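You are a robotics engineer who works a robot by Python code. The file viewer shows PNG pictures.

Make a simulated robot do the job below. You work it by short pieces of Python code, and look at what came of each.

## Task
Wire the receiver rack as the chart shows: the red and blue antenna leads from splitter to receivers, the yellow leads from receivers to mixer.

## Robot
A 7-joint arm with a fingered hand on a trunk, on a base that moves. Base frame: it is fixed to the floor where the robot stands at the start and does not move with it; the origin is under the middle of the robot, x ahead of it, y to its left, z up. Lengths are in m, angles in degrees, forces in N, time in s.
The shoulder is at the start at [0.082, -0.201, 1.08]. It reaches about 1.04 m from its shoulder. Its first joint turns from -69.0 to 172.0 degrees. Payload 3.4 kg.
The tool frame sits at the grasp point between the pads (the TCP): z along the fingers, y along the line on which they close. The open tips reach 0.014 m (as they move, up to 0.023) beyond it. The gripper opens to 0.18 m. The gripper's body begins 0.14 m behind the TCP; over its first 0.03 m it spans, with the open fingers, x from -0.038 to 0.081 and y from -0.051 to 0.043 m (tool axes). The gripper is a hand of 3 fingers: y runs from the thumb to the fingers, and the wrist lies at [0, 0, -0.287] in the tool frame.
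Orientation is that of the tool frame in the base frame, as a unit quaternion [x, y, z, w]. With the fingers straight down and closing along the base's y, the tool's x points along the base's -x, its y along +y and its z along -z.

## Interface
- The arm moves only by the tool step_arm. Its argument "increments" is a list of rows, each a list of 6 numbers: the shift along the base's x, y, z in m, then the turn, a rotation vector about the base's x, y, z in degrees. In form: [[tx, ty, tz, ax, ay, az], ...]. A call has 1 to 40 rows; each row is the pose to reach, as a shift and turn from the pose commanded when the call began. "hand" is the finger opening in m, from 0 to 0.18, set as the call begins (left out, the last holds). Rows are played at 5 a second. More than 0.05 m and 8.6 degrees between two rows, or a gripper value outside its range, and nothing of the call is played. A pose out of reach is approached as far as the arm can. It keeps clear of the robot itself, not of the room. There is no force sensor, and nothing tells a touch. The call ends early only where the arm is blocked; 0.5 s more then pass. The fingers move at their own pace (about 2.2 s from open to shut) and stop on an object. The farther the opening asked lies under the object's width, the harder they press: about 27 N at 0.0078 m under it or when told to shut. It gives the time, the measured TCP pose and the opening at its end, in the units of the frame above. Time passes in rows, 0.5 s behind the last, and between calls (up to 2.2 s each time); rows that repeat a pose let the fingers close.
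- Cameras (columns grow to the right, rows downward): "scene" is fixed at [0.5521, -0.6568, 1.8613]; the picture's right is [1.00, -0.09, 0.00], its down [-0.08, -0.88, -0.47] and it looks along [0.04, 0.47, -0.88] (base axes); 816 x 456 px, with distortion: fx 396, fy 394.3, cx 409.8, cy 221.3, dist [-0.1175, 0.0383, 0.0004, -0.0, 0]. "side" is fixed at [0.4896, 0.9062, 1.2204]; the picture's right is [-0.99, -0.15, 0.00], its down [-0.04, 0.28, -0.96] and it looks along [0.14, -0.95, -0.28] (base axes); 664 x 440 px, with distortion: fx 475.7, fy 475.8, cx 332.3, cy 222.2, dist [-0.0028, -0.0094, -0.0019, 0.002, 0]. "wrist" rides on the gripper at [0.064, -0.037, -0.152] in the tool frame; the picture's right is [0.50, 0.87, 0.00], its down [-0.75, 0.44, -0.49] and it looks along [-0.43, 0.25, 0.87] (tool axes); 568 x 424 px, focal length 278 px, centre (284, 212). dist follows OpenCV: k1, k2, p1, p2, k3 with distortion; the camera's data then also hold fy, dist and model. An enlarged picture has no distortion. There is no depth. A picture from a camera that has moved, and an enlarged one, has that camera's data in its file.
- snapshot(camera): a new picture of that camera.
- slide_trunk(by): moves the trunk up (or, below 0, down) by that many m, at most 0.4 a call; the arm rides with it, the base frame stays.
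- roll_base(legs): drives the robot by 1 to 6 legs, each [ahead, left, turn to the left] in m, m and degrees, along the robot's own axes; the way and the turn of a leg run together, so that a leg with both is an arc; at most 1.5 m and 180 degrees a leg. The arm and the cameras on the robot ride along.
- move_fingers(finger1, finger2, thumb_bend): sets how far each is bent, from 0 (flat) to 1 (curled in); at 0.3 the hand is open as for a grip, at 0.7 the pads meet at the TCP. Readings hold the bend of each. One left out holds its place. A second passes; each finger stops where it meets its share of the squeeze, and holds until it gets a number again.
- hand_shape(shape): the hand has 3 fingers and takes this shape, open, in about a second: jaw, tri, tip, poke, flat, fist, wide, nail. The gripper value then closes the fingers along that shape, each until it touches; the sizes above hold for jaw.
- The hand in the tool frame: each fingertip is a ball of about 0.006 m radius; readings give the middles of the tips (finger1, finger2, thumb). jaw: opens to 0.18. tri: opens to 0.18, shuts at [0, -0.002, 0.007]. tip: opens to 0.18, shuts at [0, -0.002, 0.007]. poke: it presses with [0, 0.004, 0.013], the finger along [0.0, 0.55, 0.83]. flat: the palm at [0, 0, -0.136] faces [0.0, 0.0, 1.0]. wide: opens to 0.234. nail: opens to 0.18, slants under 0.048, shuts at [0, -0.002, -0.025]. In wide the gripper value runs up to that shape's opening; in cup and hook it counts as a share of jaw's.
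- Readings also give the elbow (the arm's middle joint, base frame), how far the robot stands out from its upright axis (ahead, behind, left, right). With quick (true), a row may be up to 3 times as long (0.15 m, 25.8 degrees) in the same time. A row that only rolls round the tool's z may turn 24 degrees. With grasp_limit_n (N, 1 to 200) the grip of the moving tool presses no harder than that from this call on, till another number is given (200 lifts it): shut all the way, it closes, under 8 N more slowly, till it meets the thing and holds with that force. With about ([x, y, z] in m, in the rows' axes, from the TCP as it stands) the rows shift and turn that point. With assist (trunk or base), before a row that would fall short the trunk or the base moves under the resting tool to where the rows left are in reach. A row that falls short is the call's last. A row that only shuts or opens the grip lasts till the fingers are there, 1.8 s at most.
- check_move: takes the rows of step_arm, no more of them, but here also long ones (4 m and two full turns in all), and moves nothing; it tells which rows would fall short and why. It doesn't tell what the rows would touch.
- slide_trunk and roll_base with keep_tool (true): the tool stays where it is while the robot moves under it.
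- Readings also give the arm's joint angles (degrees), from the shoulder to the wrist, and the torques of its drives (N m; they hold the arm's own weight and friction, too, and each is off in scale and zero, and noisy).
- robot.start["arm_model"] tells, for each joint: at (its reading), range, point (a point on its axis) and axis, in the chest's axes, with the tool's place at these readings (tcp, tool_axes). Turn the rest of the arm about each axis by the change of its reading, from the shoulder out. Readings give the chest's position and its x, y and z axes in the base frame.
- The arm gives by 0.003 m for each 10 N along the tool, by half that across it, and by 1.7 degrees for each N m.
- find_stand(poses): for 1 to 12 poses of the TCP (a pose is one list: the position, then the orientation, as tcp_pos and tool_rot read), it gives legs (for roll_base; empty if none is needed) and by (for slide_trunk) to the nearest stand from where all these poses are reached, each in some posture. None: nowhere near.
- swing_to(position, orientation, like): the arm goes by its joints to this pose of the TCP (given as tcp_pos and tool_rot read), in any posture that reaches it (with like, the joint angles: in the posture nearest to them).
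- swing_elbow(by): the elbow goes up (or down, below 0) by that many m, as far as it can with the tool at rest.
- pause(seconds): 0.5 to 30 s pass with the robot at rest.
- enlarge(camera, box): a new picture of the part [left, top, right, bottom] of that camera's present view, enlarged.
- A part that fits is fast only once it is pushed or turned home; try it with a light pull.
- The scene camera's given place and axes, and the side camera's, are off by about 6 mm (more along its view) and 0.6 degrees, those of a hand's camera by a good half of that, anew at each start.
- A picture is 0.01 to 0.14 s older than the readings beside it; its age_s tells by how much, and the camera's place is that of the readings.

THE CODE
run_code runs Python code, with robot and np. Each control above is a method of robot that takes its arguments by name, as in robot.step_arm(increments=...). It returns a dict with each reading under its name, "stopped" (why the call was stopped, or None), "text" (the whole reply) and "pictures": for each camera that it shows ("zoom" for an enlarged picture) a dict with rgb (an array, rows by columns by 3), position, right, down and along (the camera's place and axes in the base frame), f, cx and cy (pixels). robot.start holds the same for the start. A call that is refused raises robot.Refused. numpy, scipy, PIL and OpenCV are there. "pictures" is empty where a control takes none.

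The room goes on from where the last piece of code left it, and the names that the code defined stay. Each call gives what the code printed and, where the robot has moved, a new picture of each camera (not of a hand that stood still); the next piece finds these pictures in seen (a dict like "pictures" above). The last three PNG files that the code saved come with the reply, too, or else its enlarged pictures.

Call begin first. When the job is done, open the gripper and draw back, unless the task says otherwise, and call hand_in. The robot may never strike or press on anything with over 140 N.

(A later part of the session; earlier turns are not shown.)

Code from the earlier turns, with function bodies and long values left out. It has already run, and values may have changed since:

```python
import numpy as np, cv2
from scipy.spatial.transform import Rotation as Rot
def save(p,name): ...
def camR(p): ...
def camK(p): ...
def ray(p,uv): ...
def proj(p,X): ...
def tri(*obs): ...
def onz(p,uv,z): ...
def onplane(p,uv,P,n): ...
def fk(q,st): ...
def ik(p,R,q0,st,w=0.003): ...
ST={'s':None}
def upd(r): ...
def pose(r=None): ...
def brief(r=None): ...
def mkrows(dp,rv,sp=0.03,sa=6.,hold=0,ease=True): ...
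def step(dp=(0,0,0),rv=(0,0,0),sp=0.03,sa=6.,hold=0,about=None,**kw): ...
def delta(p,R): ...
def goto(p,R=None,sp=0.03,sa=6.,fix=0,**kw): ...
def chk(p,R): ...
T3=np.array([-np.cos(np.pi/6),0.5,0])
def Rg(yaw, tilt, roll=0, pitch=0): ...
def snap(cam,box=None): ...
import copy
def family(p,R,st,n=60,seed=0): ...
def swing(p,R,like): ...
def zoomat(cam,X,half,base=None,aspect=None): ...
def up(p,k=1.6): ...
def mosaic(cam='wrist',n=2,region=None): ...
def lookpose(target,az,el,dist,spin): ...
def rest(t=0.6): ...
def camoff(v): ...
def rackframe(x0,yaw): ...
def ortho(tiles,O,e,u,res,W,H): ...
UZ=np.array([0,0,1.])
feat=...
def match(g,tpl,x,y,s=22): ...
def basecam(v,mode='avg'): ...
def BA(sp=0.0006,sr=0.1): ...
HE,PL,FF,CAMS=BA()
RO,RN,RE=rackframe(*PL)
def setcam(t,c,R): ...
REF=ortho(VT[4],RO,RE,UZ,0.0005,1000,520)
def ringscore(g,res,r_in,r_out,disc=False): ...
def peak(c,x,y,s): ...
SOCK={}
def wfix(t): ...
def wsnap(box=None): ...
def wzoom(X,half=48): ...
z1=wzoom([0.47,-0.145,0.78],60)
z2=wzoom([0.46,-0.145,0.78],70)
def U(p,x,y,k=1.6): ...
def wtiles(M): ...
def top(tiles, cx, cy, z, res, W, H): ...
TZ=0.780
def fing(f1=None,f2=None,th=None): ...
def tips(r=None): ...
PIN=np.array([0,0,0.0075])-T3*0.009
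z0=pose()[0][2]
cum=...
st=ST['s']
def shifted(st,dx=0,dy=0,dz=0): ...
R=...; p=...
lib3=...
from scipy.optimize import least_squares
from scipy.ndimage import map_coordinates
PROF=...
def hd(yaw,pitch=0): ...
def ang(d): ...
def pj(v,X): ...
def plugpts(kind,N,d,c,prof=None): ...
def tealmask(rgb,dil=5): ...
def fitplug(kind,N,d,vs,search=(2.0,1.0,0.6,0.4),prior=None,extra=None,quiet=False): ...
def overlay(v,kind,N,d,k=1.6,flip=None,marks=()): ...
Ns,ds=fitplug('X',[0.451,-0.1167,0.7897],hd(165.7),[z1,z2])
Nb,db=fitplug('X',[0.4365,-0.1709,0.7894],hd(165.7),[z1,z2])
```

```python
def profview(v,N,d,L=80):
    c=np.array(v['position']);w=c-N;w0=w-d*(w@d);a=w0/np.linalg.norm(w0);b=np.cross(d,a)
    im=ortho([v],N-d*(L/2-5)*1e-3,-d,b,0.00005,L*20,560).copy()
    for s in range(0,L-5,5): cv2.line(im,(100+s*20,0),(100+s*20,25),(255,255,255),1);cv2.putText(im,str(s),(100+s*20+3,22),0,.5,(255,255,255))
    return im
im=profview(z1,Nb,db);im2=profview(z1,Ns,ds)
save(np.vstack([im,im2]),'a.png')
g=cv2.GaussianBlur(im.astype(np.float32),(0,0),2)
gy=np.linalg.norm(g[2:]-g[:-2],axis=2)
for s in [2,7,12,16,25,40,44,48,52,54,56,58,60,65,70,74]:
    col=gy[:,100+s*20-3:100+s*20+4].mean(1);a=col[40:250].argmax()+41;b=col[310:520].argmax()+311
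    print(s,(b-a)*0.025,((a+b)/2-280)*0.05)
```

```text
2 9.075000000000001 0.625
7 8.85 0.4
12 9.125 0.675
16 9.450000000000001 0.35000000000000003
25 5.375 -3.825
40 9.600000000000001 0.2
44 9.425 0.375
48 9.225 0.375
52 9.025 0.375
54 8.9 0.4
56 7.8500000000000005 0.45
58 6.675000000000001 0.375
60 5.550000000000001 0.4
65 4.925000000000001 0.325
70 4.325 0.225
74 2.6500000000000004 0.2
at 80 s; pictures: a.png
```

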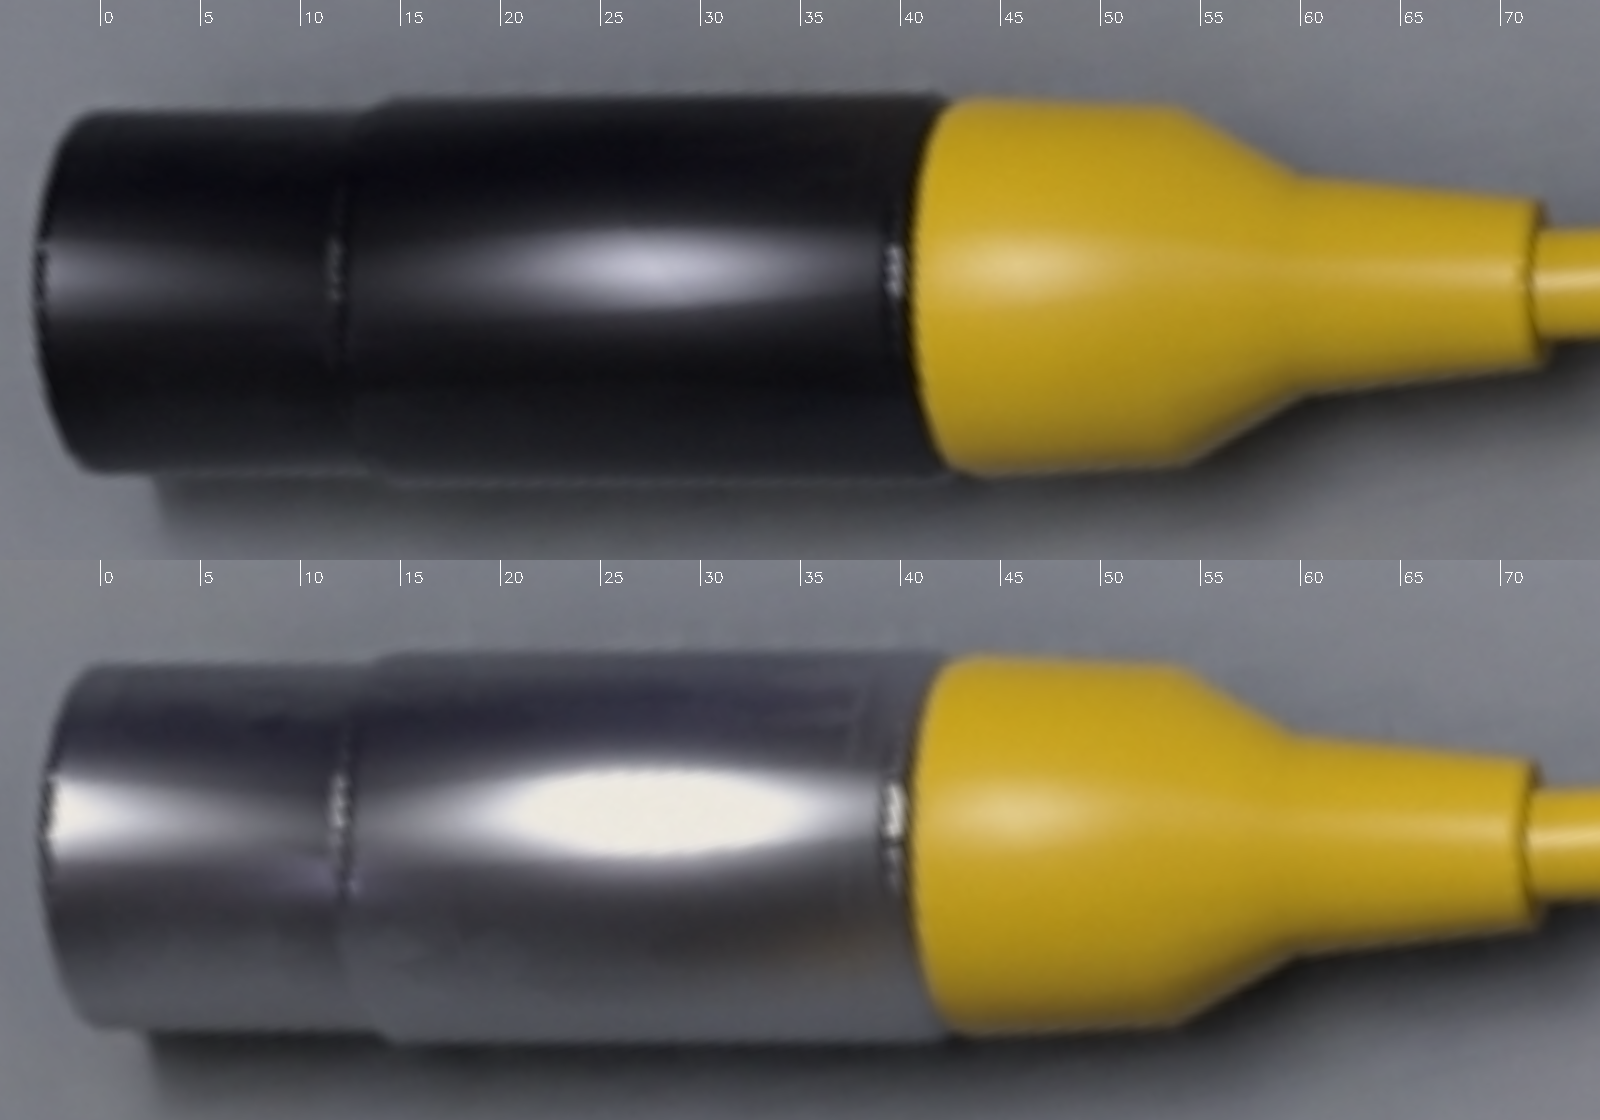

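```python
PROF['X']=dict(seg=[(0.7,9.0,13.5,9.0),(15.5,9.6,42,9.6),(44,9.4,53.5,8.9),(54.5,8.65,59,5.9),(60,5.55,71.5,4.15)],circ=[(0.15,8.9,'f'),(43.1,9.45,'m'),(72,4.1,'r')],L=72)
Ns,ds=fitplug('X',Ns,ds,[z1,z2]);Nb,db=fitplug('X',Nb,db,[z1,z2])
RP={'X':0.0096,'F':0.0075}
def b_of(r): return 0.6+(0.0292-r)/0.222
def rc_of(kind): return (RP[kind]+0.006)/0.866
def pin_of(kind): return np.array([0,0,0.0075])-T3*rc_of(kind)/2
def pinch(kind): p,R=pose();return p+R@pin_of(kind)
def gopin(kind,P,R,**kw): return goto(np.array(P)-R@pin_of(kind),R,**kw)
def path(kind,pts,check=True,**kw):
    # pts: list of (pinch point, R); one smooth call per 40 rows
    p0,R0=pose();seq=[];P0=pinch(kind);Ra=R0
    sp=kw.pop('sp',0.025);sa=kw.pop('sa',6.)
    for P,R in pts:
        P=np.array(P,float);rv=Rot.from_matrix(R@Ra.T).as_rotvec();n=int(max(1,np.ceil(np.linalg.norm(P-P0)/sp),np.ceil(np.degrees(np.linalg.norm(rv))/sa)))
        for k in range(1,n+1):
            Rk=Rot.from_rotvec(rv*k/n).as_matrix()@Ra;seq.append((P0+(P-P0)*k/n-Rk@pin_of(kind),Rk))
        P0,Ra=P,R
    r=None
    while seq:
        part=[]
        while seq and len(part)<40 and np.degrees(Rot.from_matrix(seq[0][1]@R0.T).magnitude())<150: part.append(seq.pop(0))
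        rows=[[float(x) for x in np.r_[p-p0,np.degrees(Rot.from_matrix(R@R0.T).as_rotvec())]] for p,R in part]
        if check:
            c=robot.check_move(increments=rows)['text'].split('\n')[0]
            if 'every row' not in c: print('NOT MOVED:',c);return None
        r=upd(robot.step_arm(increments=rows,**kw))
        if r.get('stopped'): print('STOPPED',r['stopped']);return r
        p0,R0=part[-1]
    return r
Pp=Ns-ds*0.039;Pp[2]=TZ+0.0096
bo=b_of(rc_of('X')+0.009)
fing(bo,0.58,bo)
r=path('X',[([0.55,-0.12,0.95],Rg(40,25)),([0.52,-0.12,0.93],Rg(100,25)),(Pp+[0,0,0.1],Rg(165.5,35)),(Pp+[0,0,0.035],Rg(165.5,35))]);rest();brief()
z=wzoom(Pp,80)
N1,d1=fitplug('X',Ns,ds,[z],extra=lambda N,d:np.array([(N[2]-TZ-0.0096)/0.0005,d[2]/0.005]))
save(overlay(z,'X',N1,d1,marks=[tips()]),'a.png');print(tips())
```

```text
fit N [ 0.4509 -0.1167  0.7895] yaw,pitch [165.4   0.8] sd [0.04 0.06 0.11 0.09 0.19] n [87, 19] inl 105
fit N [ 0.4366 -0.1703  0.7885] yaw,pitch [165.   -0.4] sd [0.05 0.05 0.11 0.08 0.17] n [76, 27] inl 96
t 89.5 tcp [0.4853, -0.1232, 0.8364] q [80.8, 33.5, -91.1, 67.9, -70.7, 101.5, -10.6] bend [0.61, 0.57, 0.61] stopped None
fit N [ 0.4527 -0.117   0.7908] yaw,pitch [165.3   0.3] sd [0.41 0.12 0.27 0.08 0.18] n [70] inl 76
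[[ 0.4861 -0.1473  0.8225]
 [ 0.4527 -0.1149  0.8505]
 [ 0.4965 -0.102   0.8222]]
at 90 s; pictures: scene, wrist, side, a.png
```

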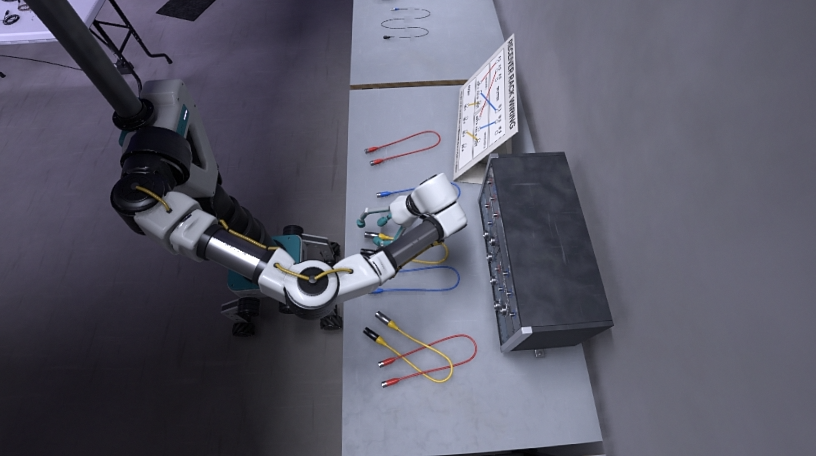

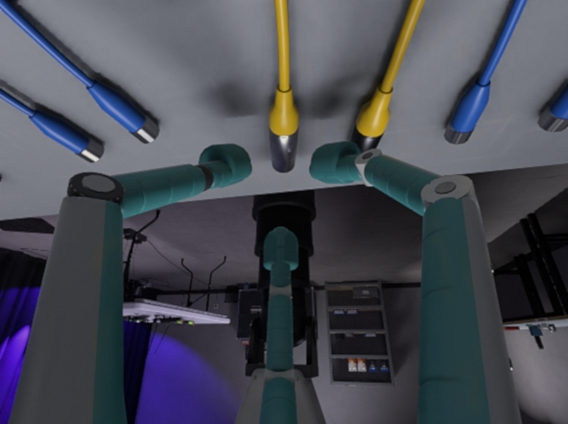

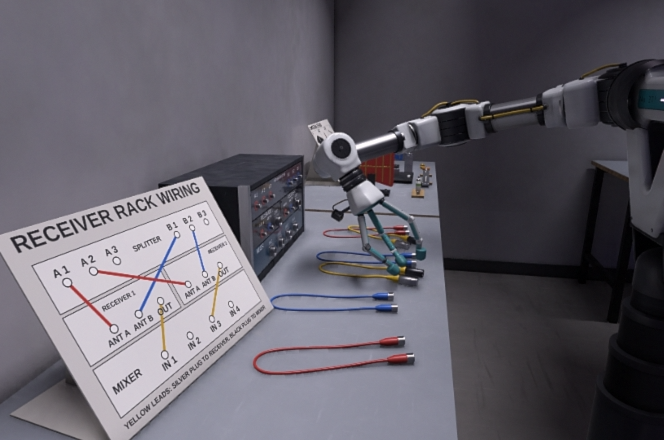

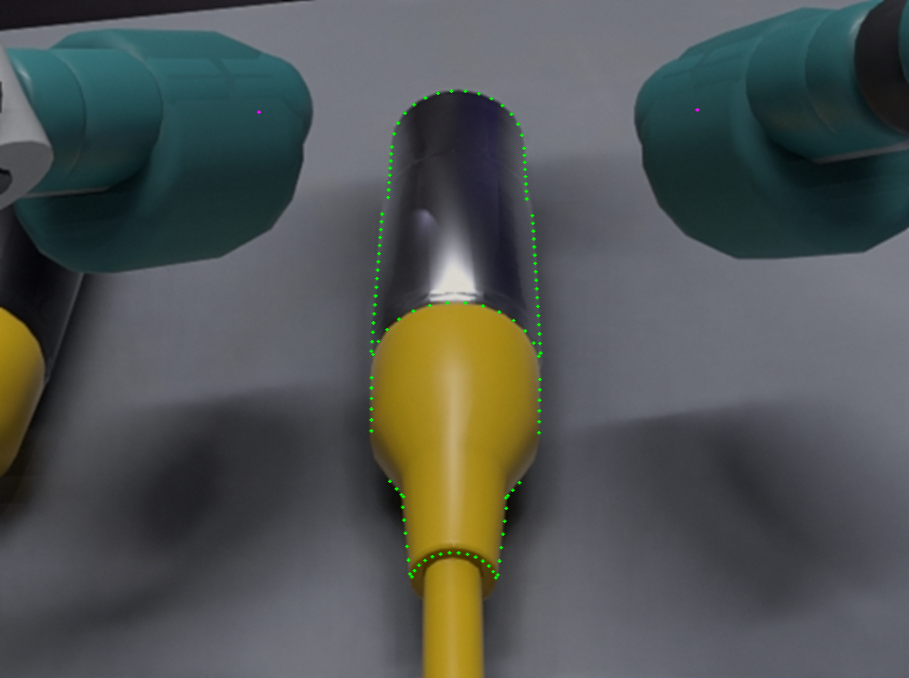

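```python
bo=b_of(rc_of('X')+0.007); fing(bo,None,bo)
Pp=N1-d1*0.039;Pp[2]=TZ+0.0102
R=Rg(165.4,35)
gopin('X',Pp+[0,0,0.012],R,sp=0.01,fix=1); gopin('X',Pp,R,sp=0.005,hold=1); rest(); brief(); print(tips(),ST['s']['joint torques'])
za=wzoom(Pp,80)
r=fing(0.74,None,0.74); r=rest(1.0); print(r['text']); print(tips())
zb=wzoom(Pp,80)
save(np.hstack([overlay(za,'X',N1,d1),overlay(zb,'X',N1,d1,marks=[tips()])]),'a.png')
save(zoomat('side',Pp,56),'b.png')
```

```text
t 94.1 tcp [0.4877, -0.1255, 0.8022] q [78.5, 32.8, -91.9, 65.7, -72.4, 99.2, -12.3] bend [0.61, 0.57, 0.61] stopped None
[[ 0.4883 -0.1497  0.7885]
 [ 0.4551 -0.1167  0.816 ]
 [ 0.4992 -0.1045  0.7878]] [25.46, 1.1, 7.65, 0.85, 0.83, 0.42, -0.08]
clock: 96.2
tcp_pos: [0.4876, -0.1255, 0.8021]
tool_rot: [0.882, -0.364, -0.297, 0.042]
finger_gap: 0.0097
shape: fingers
bend: [0.68, 0.57, 0.68]
fingertips: [[0.0067, 0.0098, 0.0047], [-0.0309, 0.0177, 0.0079], [0.0002, -0.0135, 0.008]]
joint angles: [78.5, 32.8, -91.9, 65.7, -72.4, 99.2, -12.3]
joint torques: [25.84, 0.89, 7.83, 0.85, 0.87, 0.45, -0.04]
elbow: [0.3658, -0.386, 1.1084]
trunk travel left (down, up): [-0.305, 0.237]
robot x, y, heading: [-0.0001, 0.001, 0.1]
stands out: [0.729, 0.255, 0.235, 0.459]
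chest position: [0.0255, -0.005, 1.1988]
chest axes: [[0.9975, 0.0003, -0.0707], [0.0, 1.0, 0.0039], [0.0707, -0.0039, 0.9975]]
[[ 0.4827 -0.1365  0.7978]
 [ 0.455  -0.1167  0.816 ]
 [ 0.4916 -0.1146  0.7915]]
at 96 s; pictures: scene, wrist, side, a.png, b.png
```

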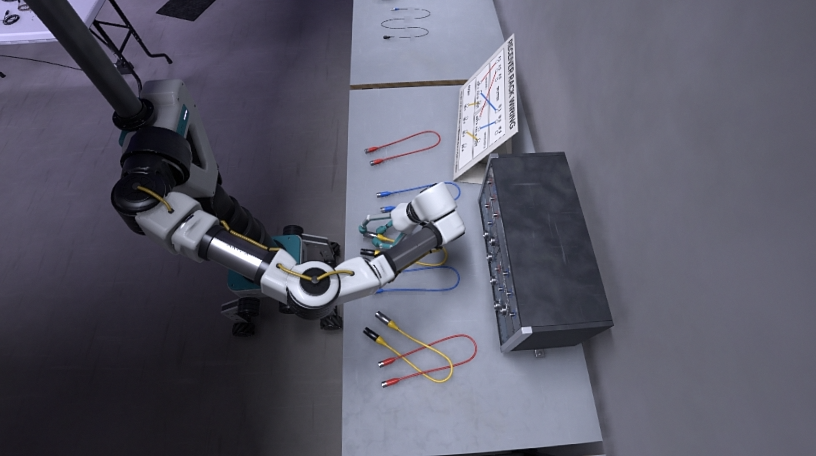

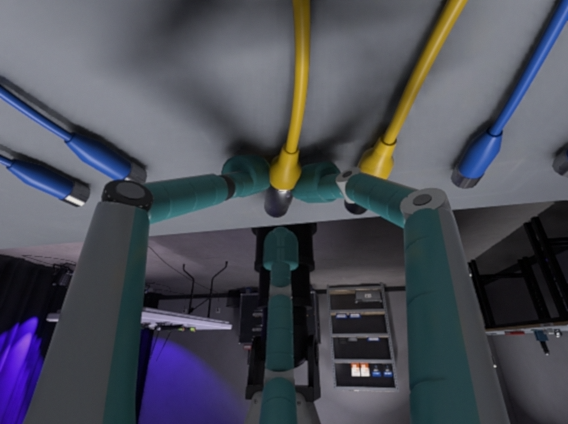

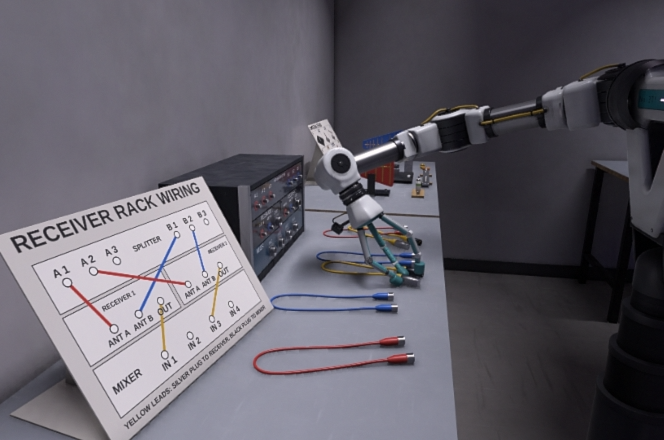

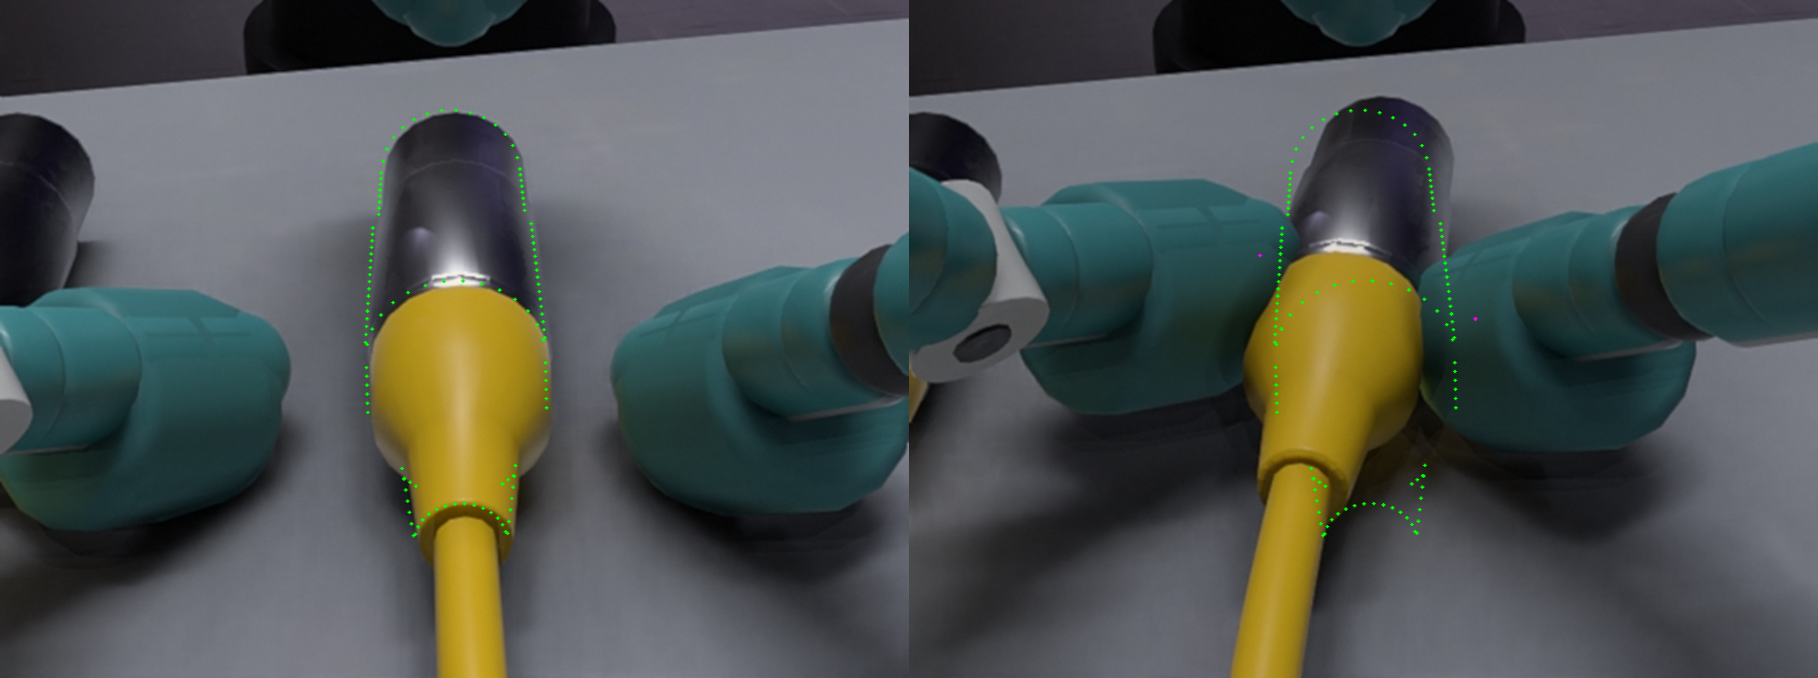

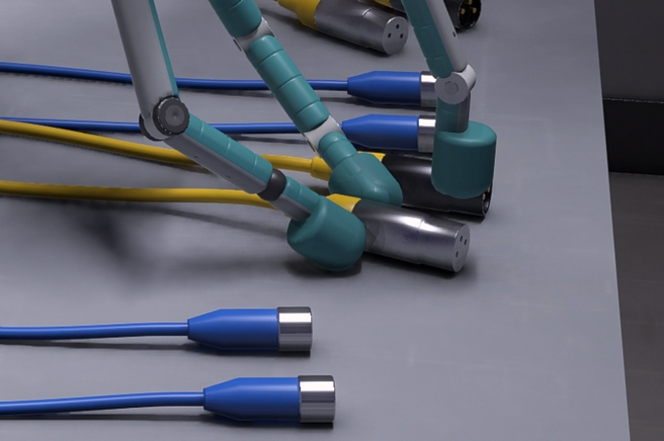

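```python
r=fing(0.62,None,0.62); r=rest(0.5); print(r['bend'],r['fingertips'])
za=wzoom(Pp,80)
N1,d1=fitplug('X',N1,d1,[za],extra=lambda N,d:np.array([(N[2]-TZ-0.0096)/0.0005,d[2]/0.005]))
ims=[overlay(za,'X',N1,d1,k=1.1,marks=[tips()])]
for b in [0.645,0.655,0.665]:
    r=fing(b,None,b); r=rest(0.5); t=np.array(r['fingertips']);print(b,r['bend'],r['fingertips'],np.linalg.norm(t[0]-t[2]))
    zb=wzoom(Pp,80); ims.append(overlay(zb,'X',N1,d1,k=1.1,marks=[tips()]))
save(np.vstack([np.hstack(ims[:2]),np.hstack(ims[2:])]),'a.png')
```

```text
[0.62, 0.57, 0.62] [[0.0216, 0.0119, 0.0072], [-0.0309, 0.0177, 0.0079], [0.0001, -0.0244, 0.007]]
fit N [ 0.4545 -0.1184  0.7923] yaw,pitch [165.2  -0. ] sd [1.04 0.28 0.47 0.13 0.28] n [27] inl 33
0.645 [0.64, 0.57, 0.64] [[0.0184, 0.009, 0.0071], [-0.0309, 0.0177, 0.0079], [0.0003, -0.021, 0.0063]] 0.03504639781775011
0.655 [0.65, 0.57, 0.65] [[0.0159, 0.0086, 0.0067], [-0.0309, 0.0177, 0.0079], [0.0001, -0.0175, 0.0071]] 0.030512456472726022
0.665 [0.66, 0.57, 0.66] [[0.0136, 0.0086, 0.0064], [-0.0309, 0.0177, 0.0079], [0.0004, -0.0164, 0.0066]] 0.028271540460328655
at 102 s; pictures: scene, wrist, side, a.png
```

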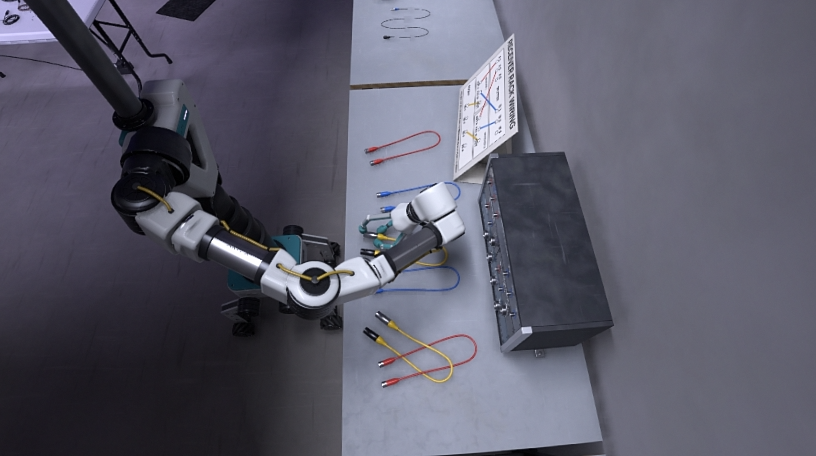

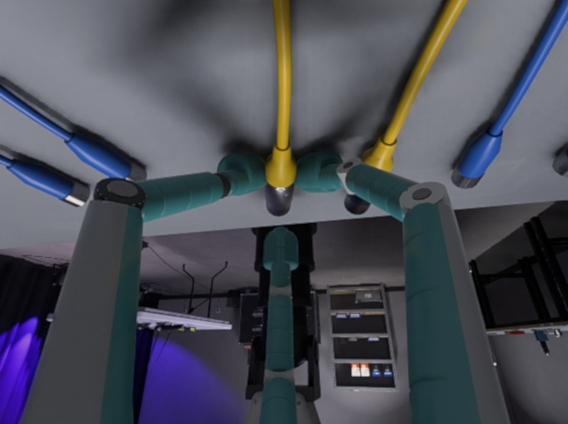

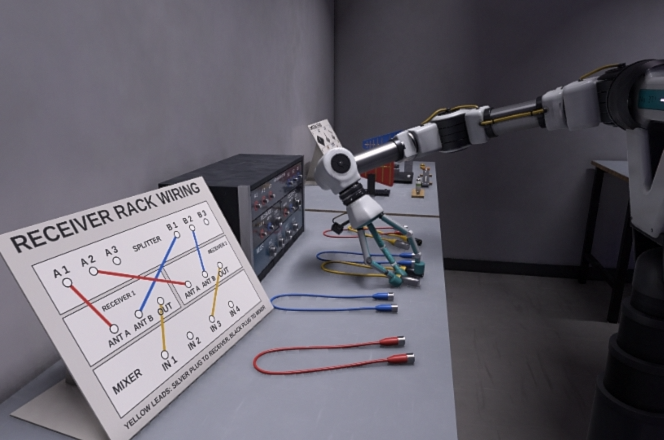

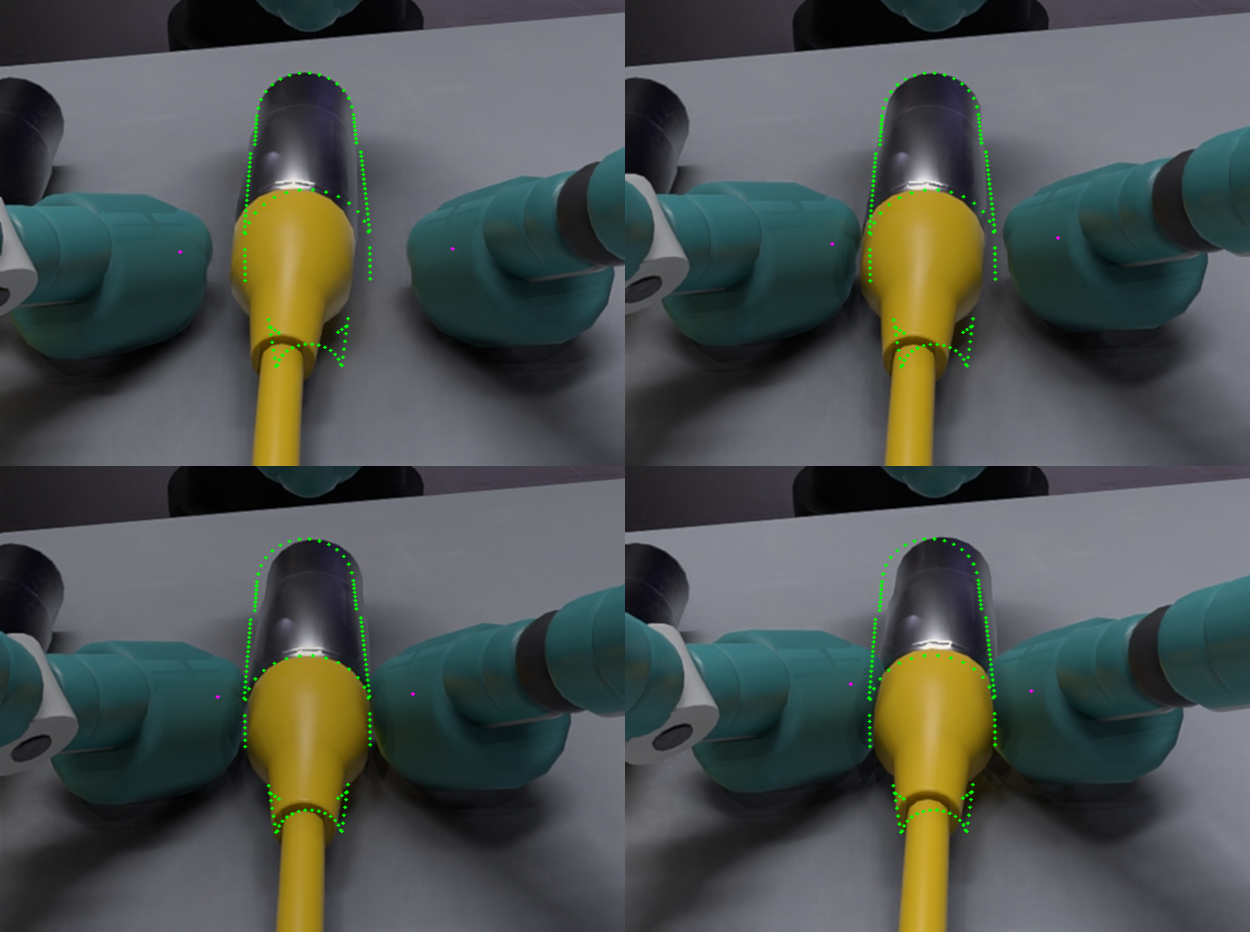

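```python
r=fing(0.67,None,0.67)
r=step([0,0,0.05],sp=0.008); r=rest(1.0); brief(); print(r['fingertips'])
P=pinch('X');za=wzoom(P,80)
save(up(za),'a.png'); save(zoomat('side',P,70),'b.png')
r=rest(5.0); print(r['fingertips']); save(zoomat('side',P,70),'c.png')
```

```text
t 106.8 tcp [0.4878, -0.1251, 0.8523] q [81.7, 34.3, -90.0, 68.7, -70.4, 102.6, -9.6] bend [0.66, 0.57, 0.67] stopped None
[[0.0136, 0.0094, 0.0085], [-0.0309, 0.0177, 0.0079], [0.0004, -0.0119, 0.0075]]
[[0.0136, 0.0094, 0.0085], [-0.0309, 0.0177, 0.0079], [0.0004, -0.0119, 0.0075]]
at 112 s; pictures: scene, wrist, side, a.png, b.png, c.png
```

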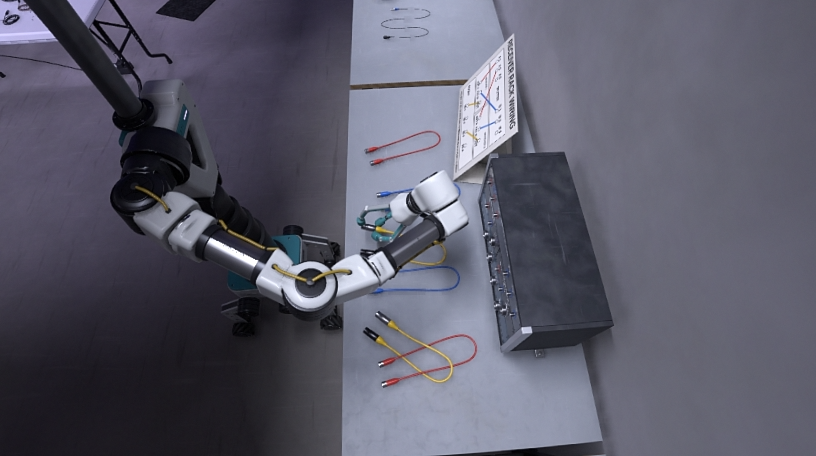

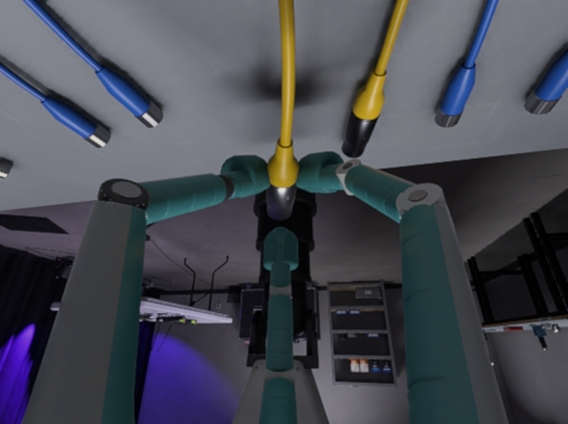

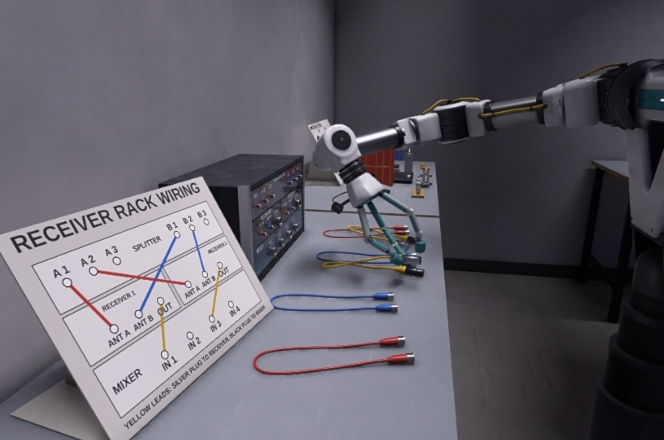

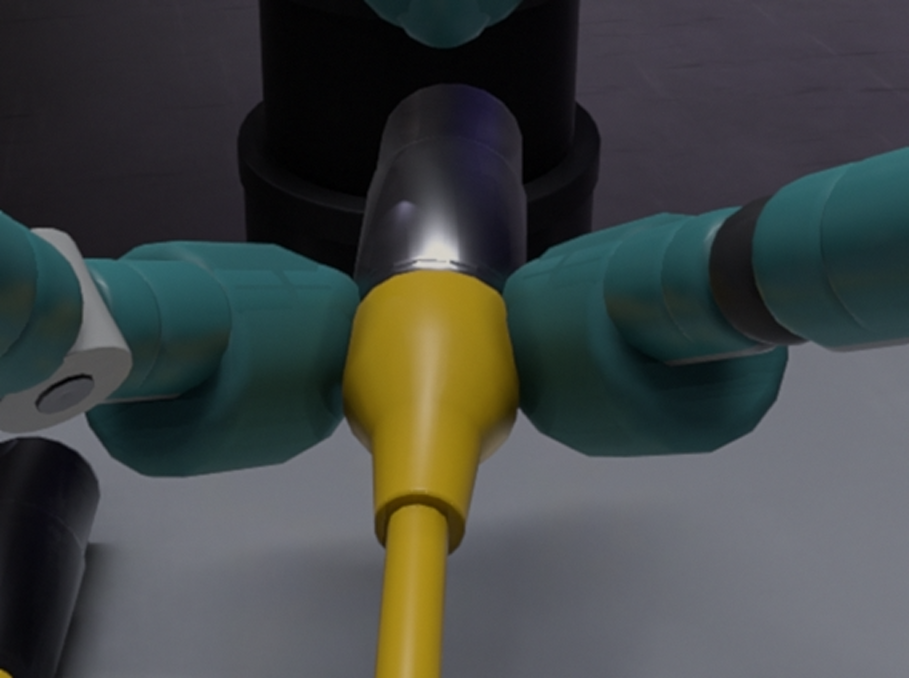

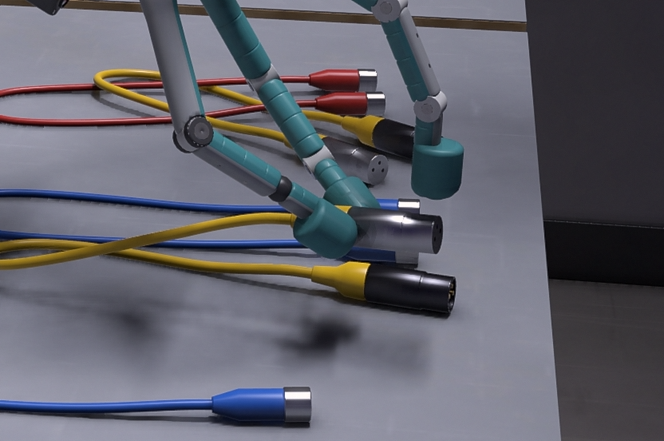

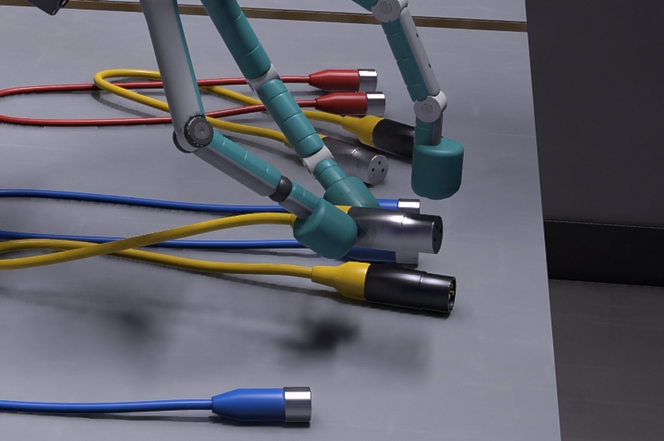

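```python
r=path('X',[([0.52,-0.07,0.87],Rg(130,35)),([0.58,-0.05,0.88],Rg(80,35))],sp=0.012,sa=5); rest(); brief(); print(ST['s']['fingertips'])
save(snap('scene',[340,150,540,330]),'a.png'); save(snap('side',[240,170,440,330]),'b.png')
```

```text
t 116.6 tcp [0.5796, -0.0475, 0.892] q [82.7, 49.3, -87.6, 92.7, -73.9, 57.4, 75.2] bend [0.65, 0.57, 0.67] stopped None
[[0.014, 0.0078, 0.0087], [-0.0309, 0.0177, 0.0079], [-0.0005, -0.012, 0.0077]]
at 117 s; pictures: scene, wrist, side, a.png, b.png
```

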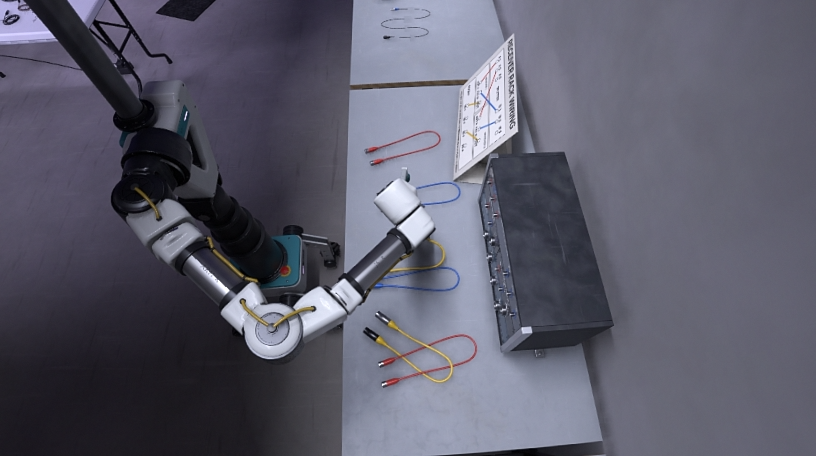

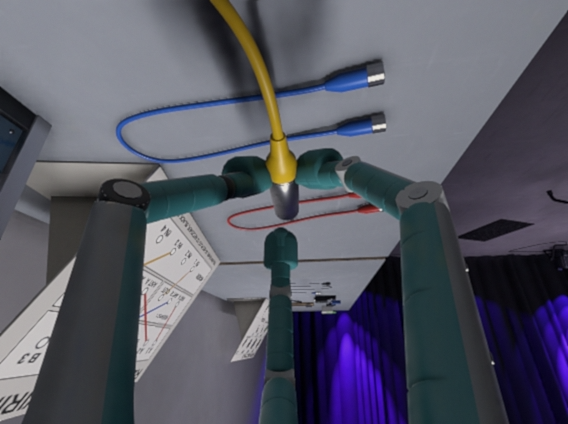

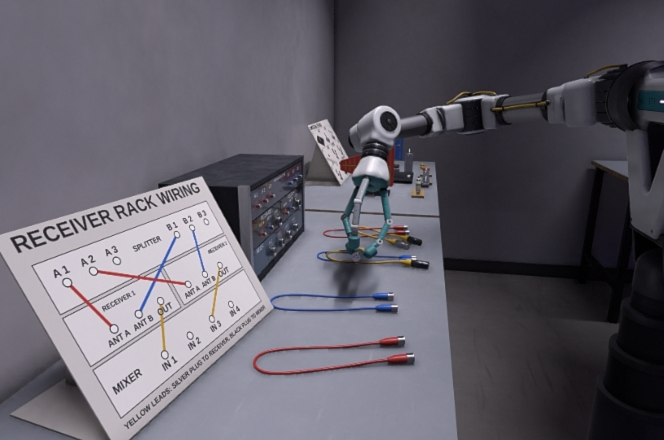

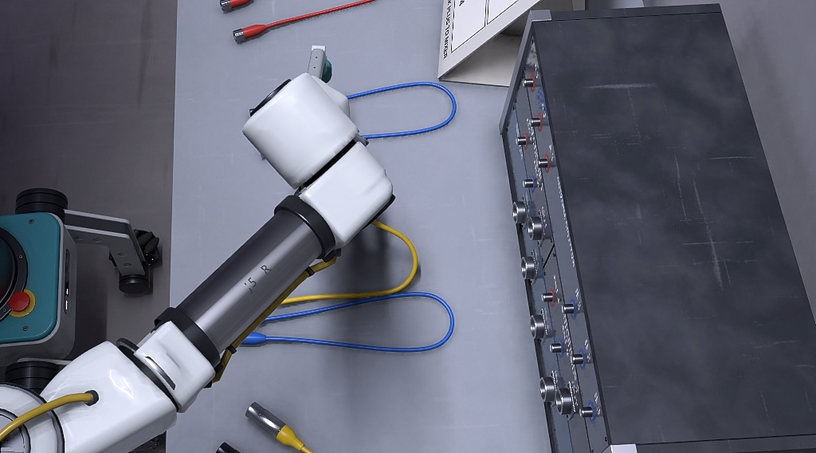

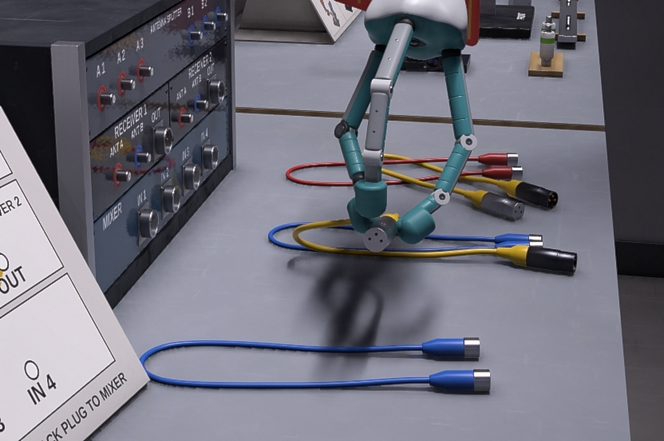

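```python
r=path('X',[([0.65,-0.07,0.91],Rg(40,38)),([0.69,-0.14,0.92],Rg(10,40))],sp=0.012,sa=5); rest(); brief(); print(ST['s']['fingertips'])
save(snap('scene',[340,150,540,330]),'a.png'); save(snap('side',[240,170,440,330]),'b.png')
```

```text
t 121.7 tcp [0.6924, -0.14, 0.9311] q [93.9, 48.7, -90.9, 102.7, -121.0, 61.9, 172.1] bend [0.65, 0.57, 0.67] stopped None
[[0.014, 0.0078, 0.0087], [-0.0309, 0.0177, 0.0079], [-0.0005, -0.012, 0.0077]]
at 122 s; pictures: scene, wrist, side, a.png, b.png
```

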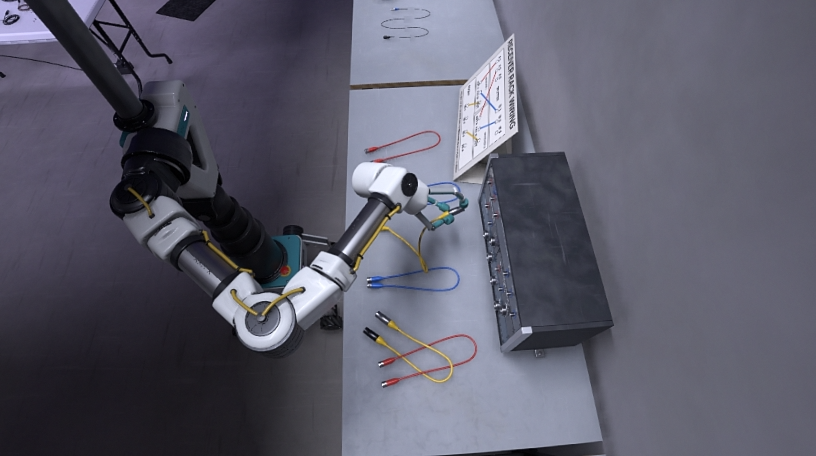

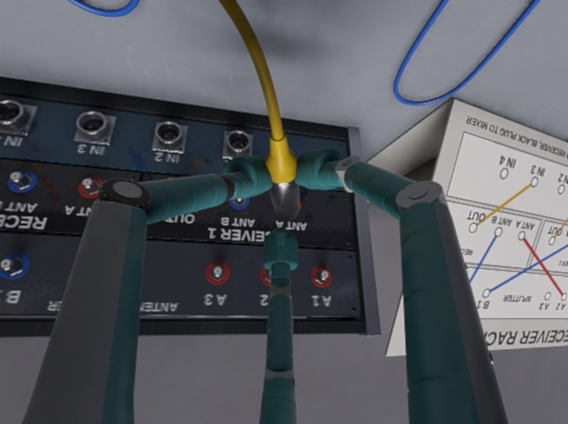

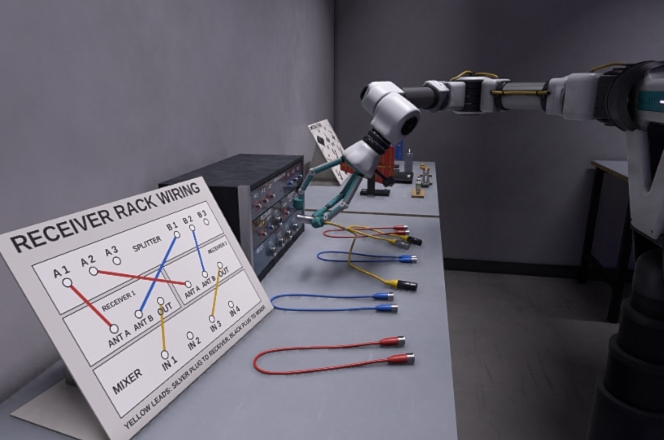

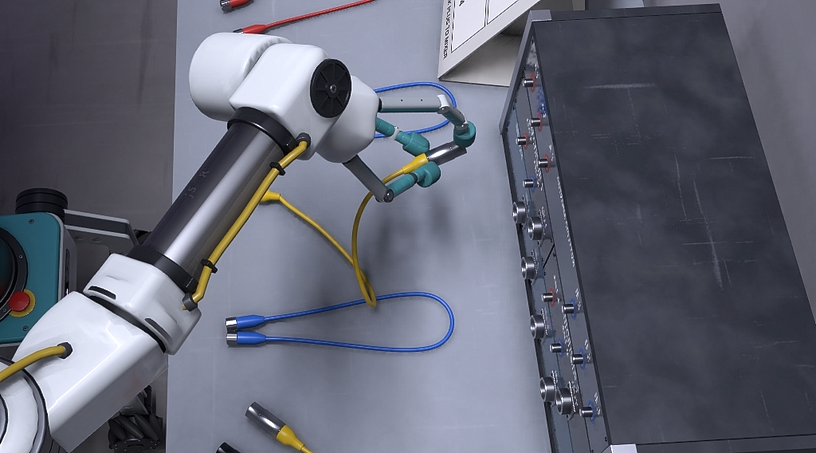

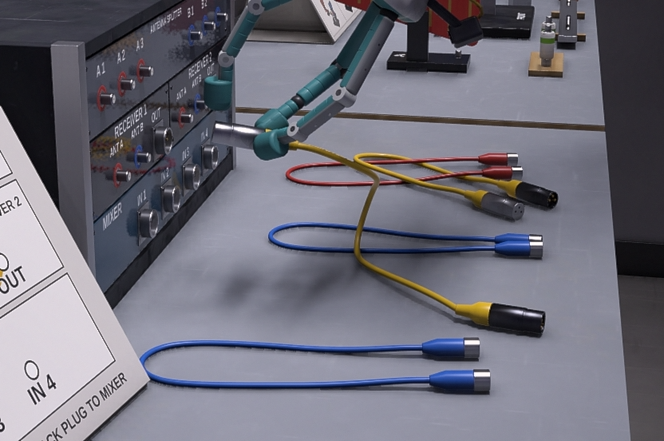

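```python
RY=PL[1]
for k in ['R1O','R2O']: SOCK[k]=SOCK[k]-UZ*0.0004
for k in ['I1','I2','I3','I4']: SOCK[k]=SOCK[k]-UZ*0.0003
GREF=cv2.cvtColor(REF,cv2.COLOR_RGB2GRAY).astype(np.float32)
F2=[]
for (x,y,a,b),(fa,fb) in zip(feat,FF):
    xc=int(round(500+fa/0.0005));yc=int(round(260-fb/0.0005))
    if a>29: F2+=[(xc-a//2,yc,a//2+2,b),(xc+a//2,yc,a//2+2,b)]
    else: F2.append((xc,yc,a,b))
TP2=[GREF[y-b:y+b+1,x-a:x+a+1] for x,y,a,b in F2]
FP=np.array([RO+(x-500)*0.0005*RE+(260-y)*0.0005*UZ for x,y,a,b in F2])
def locate(tiles,sp=0.0015,sr=0.3,s=14,thr=0.88,blur=None,quiet=False,iters=1):
    c0=np.array(tiles[0]['position']);R0=camR(tiles[0]);c,R=c0,R0
    for it in range(iters):
        g=cv2.cvtColor(ortho([setcam(t,c,R) for t in tiles],RO,RE,UZ,0.0005,1000,520),cv2.COLOR_RGB2GRAY).astype(np.float32);ob=[]
        for i,(x,y,a,b) in enumerate(F2):
            t=TP2[i] if blur is None else cv2.GaussianBlur(GREF,(0,0),sigmaX=blur[0],sigmaY=blur[1])[y-b:y+b+1,x-a:x+a+1]
            m=match(g,t,x,y,s)
            if m and m[2]>thr:
                Xc=(RO+(m[0]-500)*0.0005*RE+(260-m[1])*0.0005*UZ-c)@R;ob.append((i,Xc[:2]/Xc[2],np.linalg.norm(Xc)))
        if len(ob)<2: print('locate: too few',len(ob));return c0,R0
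        I=[o[0] for o in ob];nn_=np.array([o[1] for o in ob]);D=np.array([o[2] for o in ob])[:,None]
        def f(x):
            Xc=(FP[I]-c0-x[:3]*1e-3)@(R0@Rot.from_rotvec(np.radians(x[3:])).as_matrix())
            return np.r_[((Xc[:,:2]/Xc[:,2:]-nn_)*D/0.0001).ravel(),x[:3]*1e-3/sp,x[3:]/sr]
        so=least_squares(f,np.zeros(6),loss='soft_l1');so=least_squares(f,so.x,loss='cauchy',f_scale=1.5);x=so.x
        c,R=c0+x[:3]*1e-3,R0@Rot.from_rotvec(np.radians(x[3:])).as_matrix()
    if not quiet: print('locate n',len(ob),'corr',x.round(2),'med res mm',round(float(np.median(np.abs(so.fun[:-6])))*0.1,3))
    return c,R
r=path('X',[(SOCK['R1O']-RN*0.07,Rg(RY,42))],sp=0.012,sa=4); rest(); brief()
ts=[snap('side',b) for b in ([215,155,325,228],[215,200,325,273])]
tc=[snap('scene',b) for b in ([435,165,571,241],[435,215,571,291],[440,265,576,341])]
save(np.vstack([ortho(ts,RO,RE,UZ,0.0005,1000,520),ortho(tc,RO,RE,UZ,0.0005,1000,520)]),'a.png')
```

```text
t 125.0 tcp [0.7252, -0.2187, 0.9033] q [77.3, 50.9, -73.7, 98.5, -132.4, 67.2, 173.4] bend [0.65, 0.57, 0.67] stopped None
at 125 s; pictures: scene, wrist, side, a.png
```

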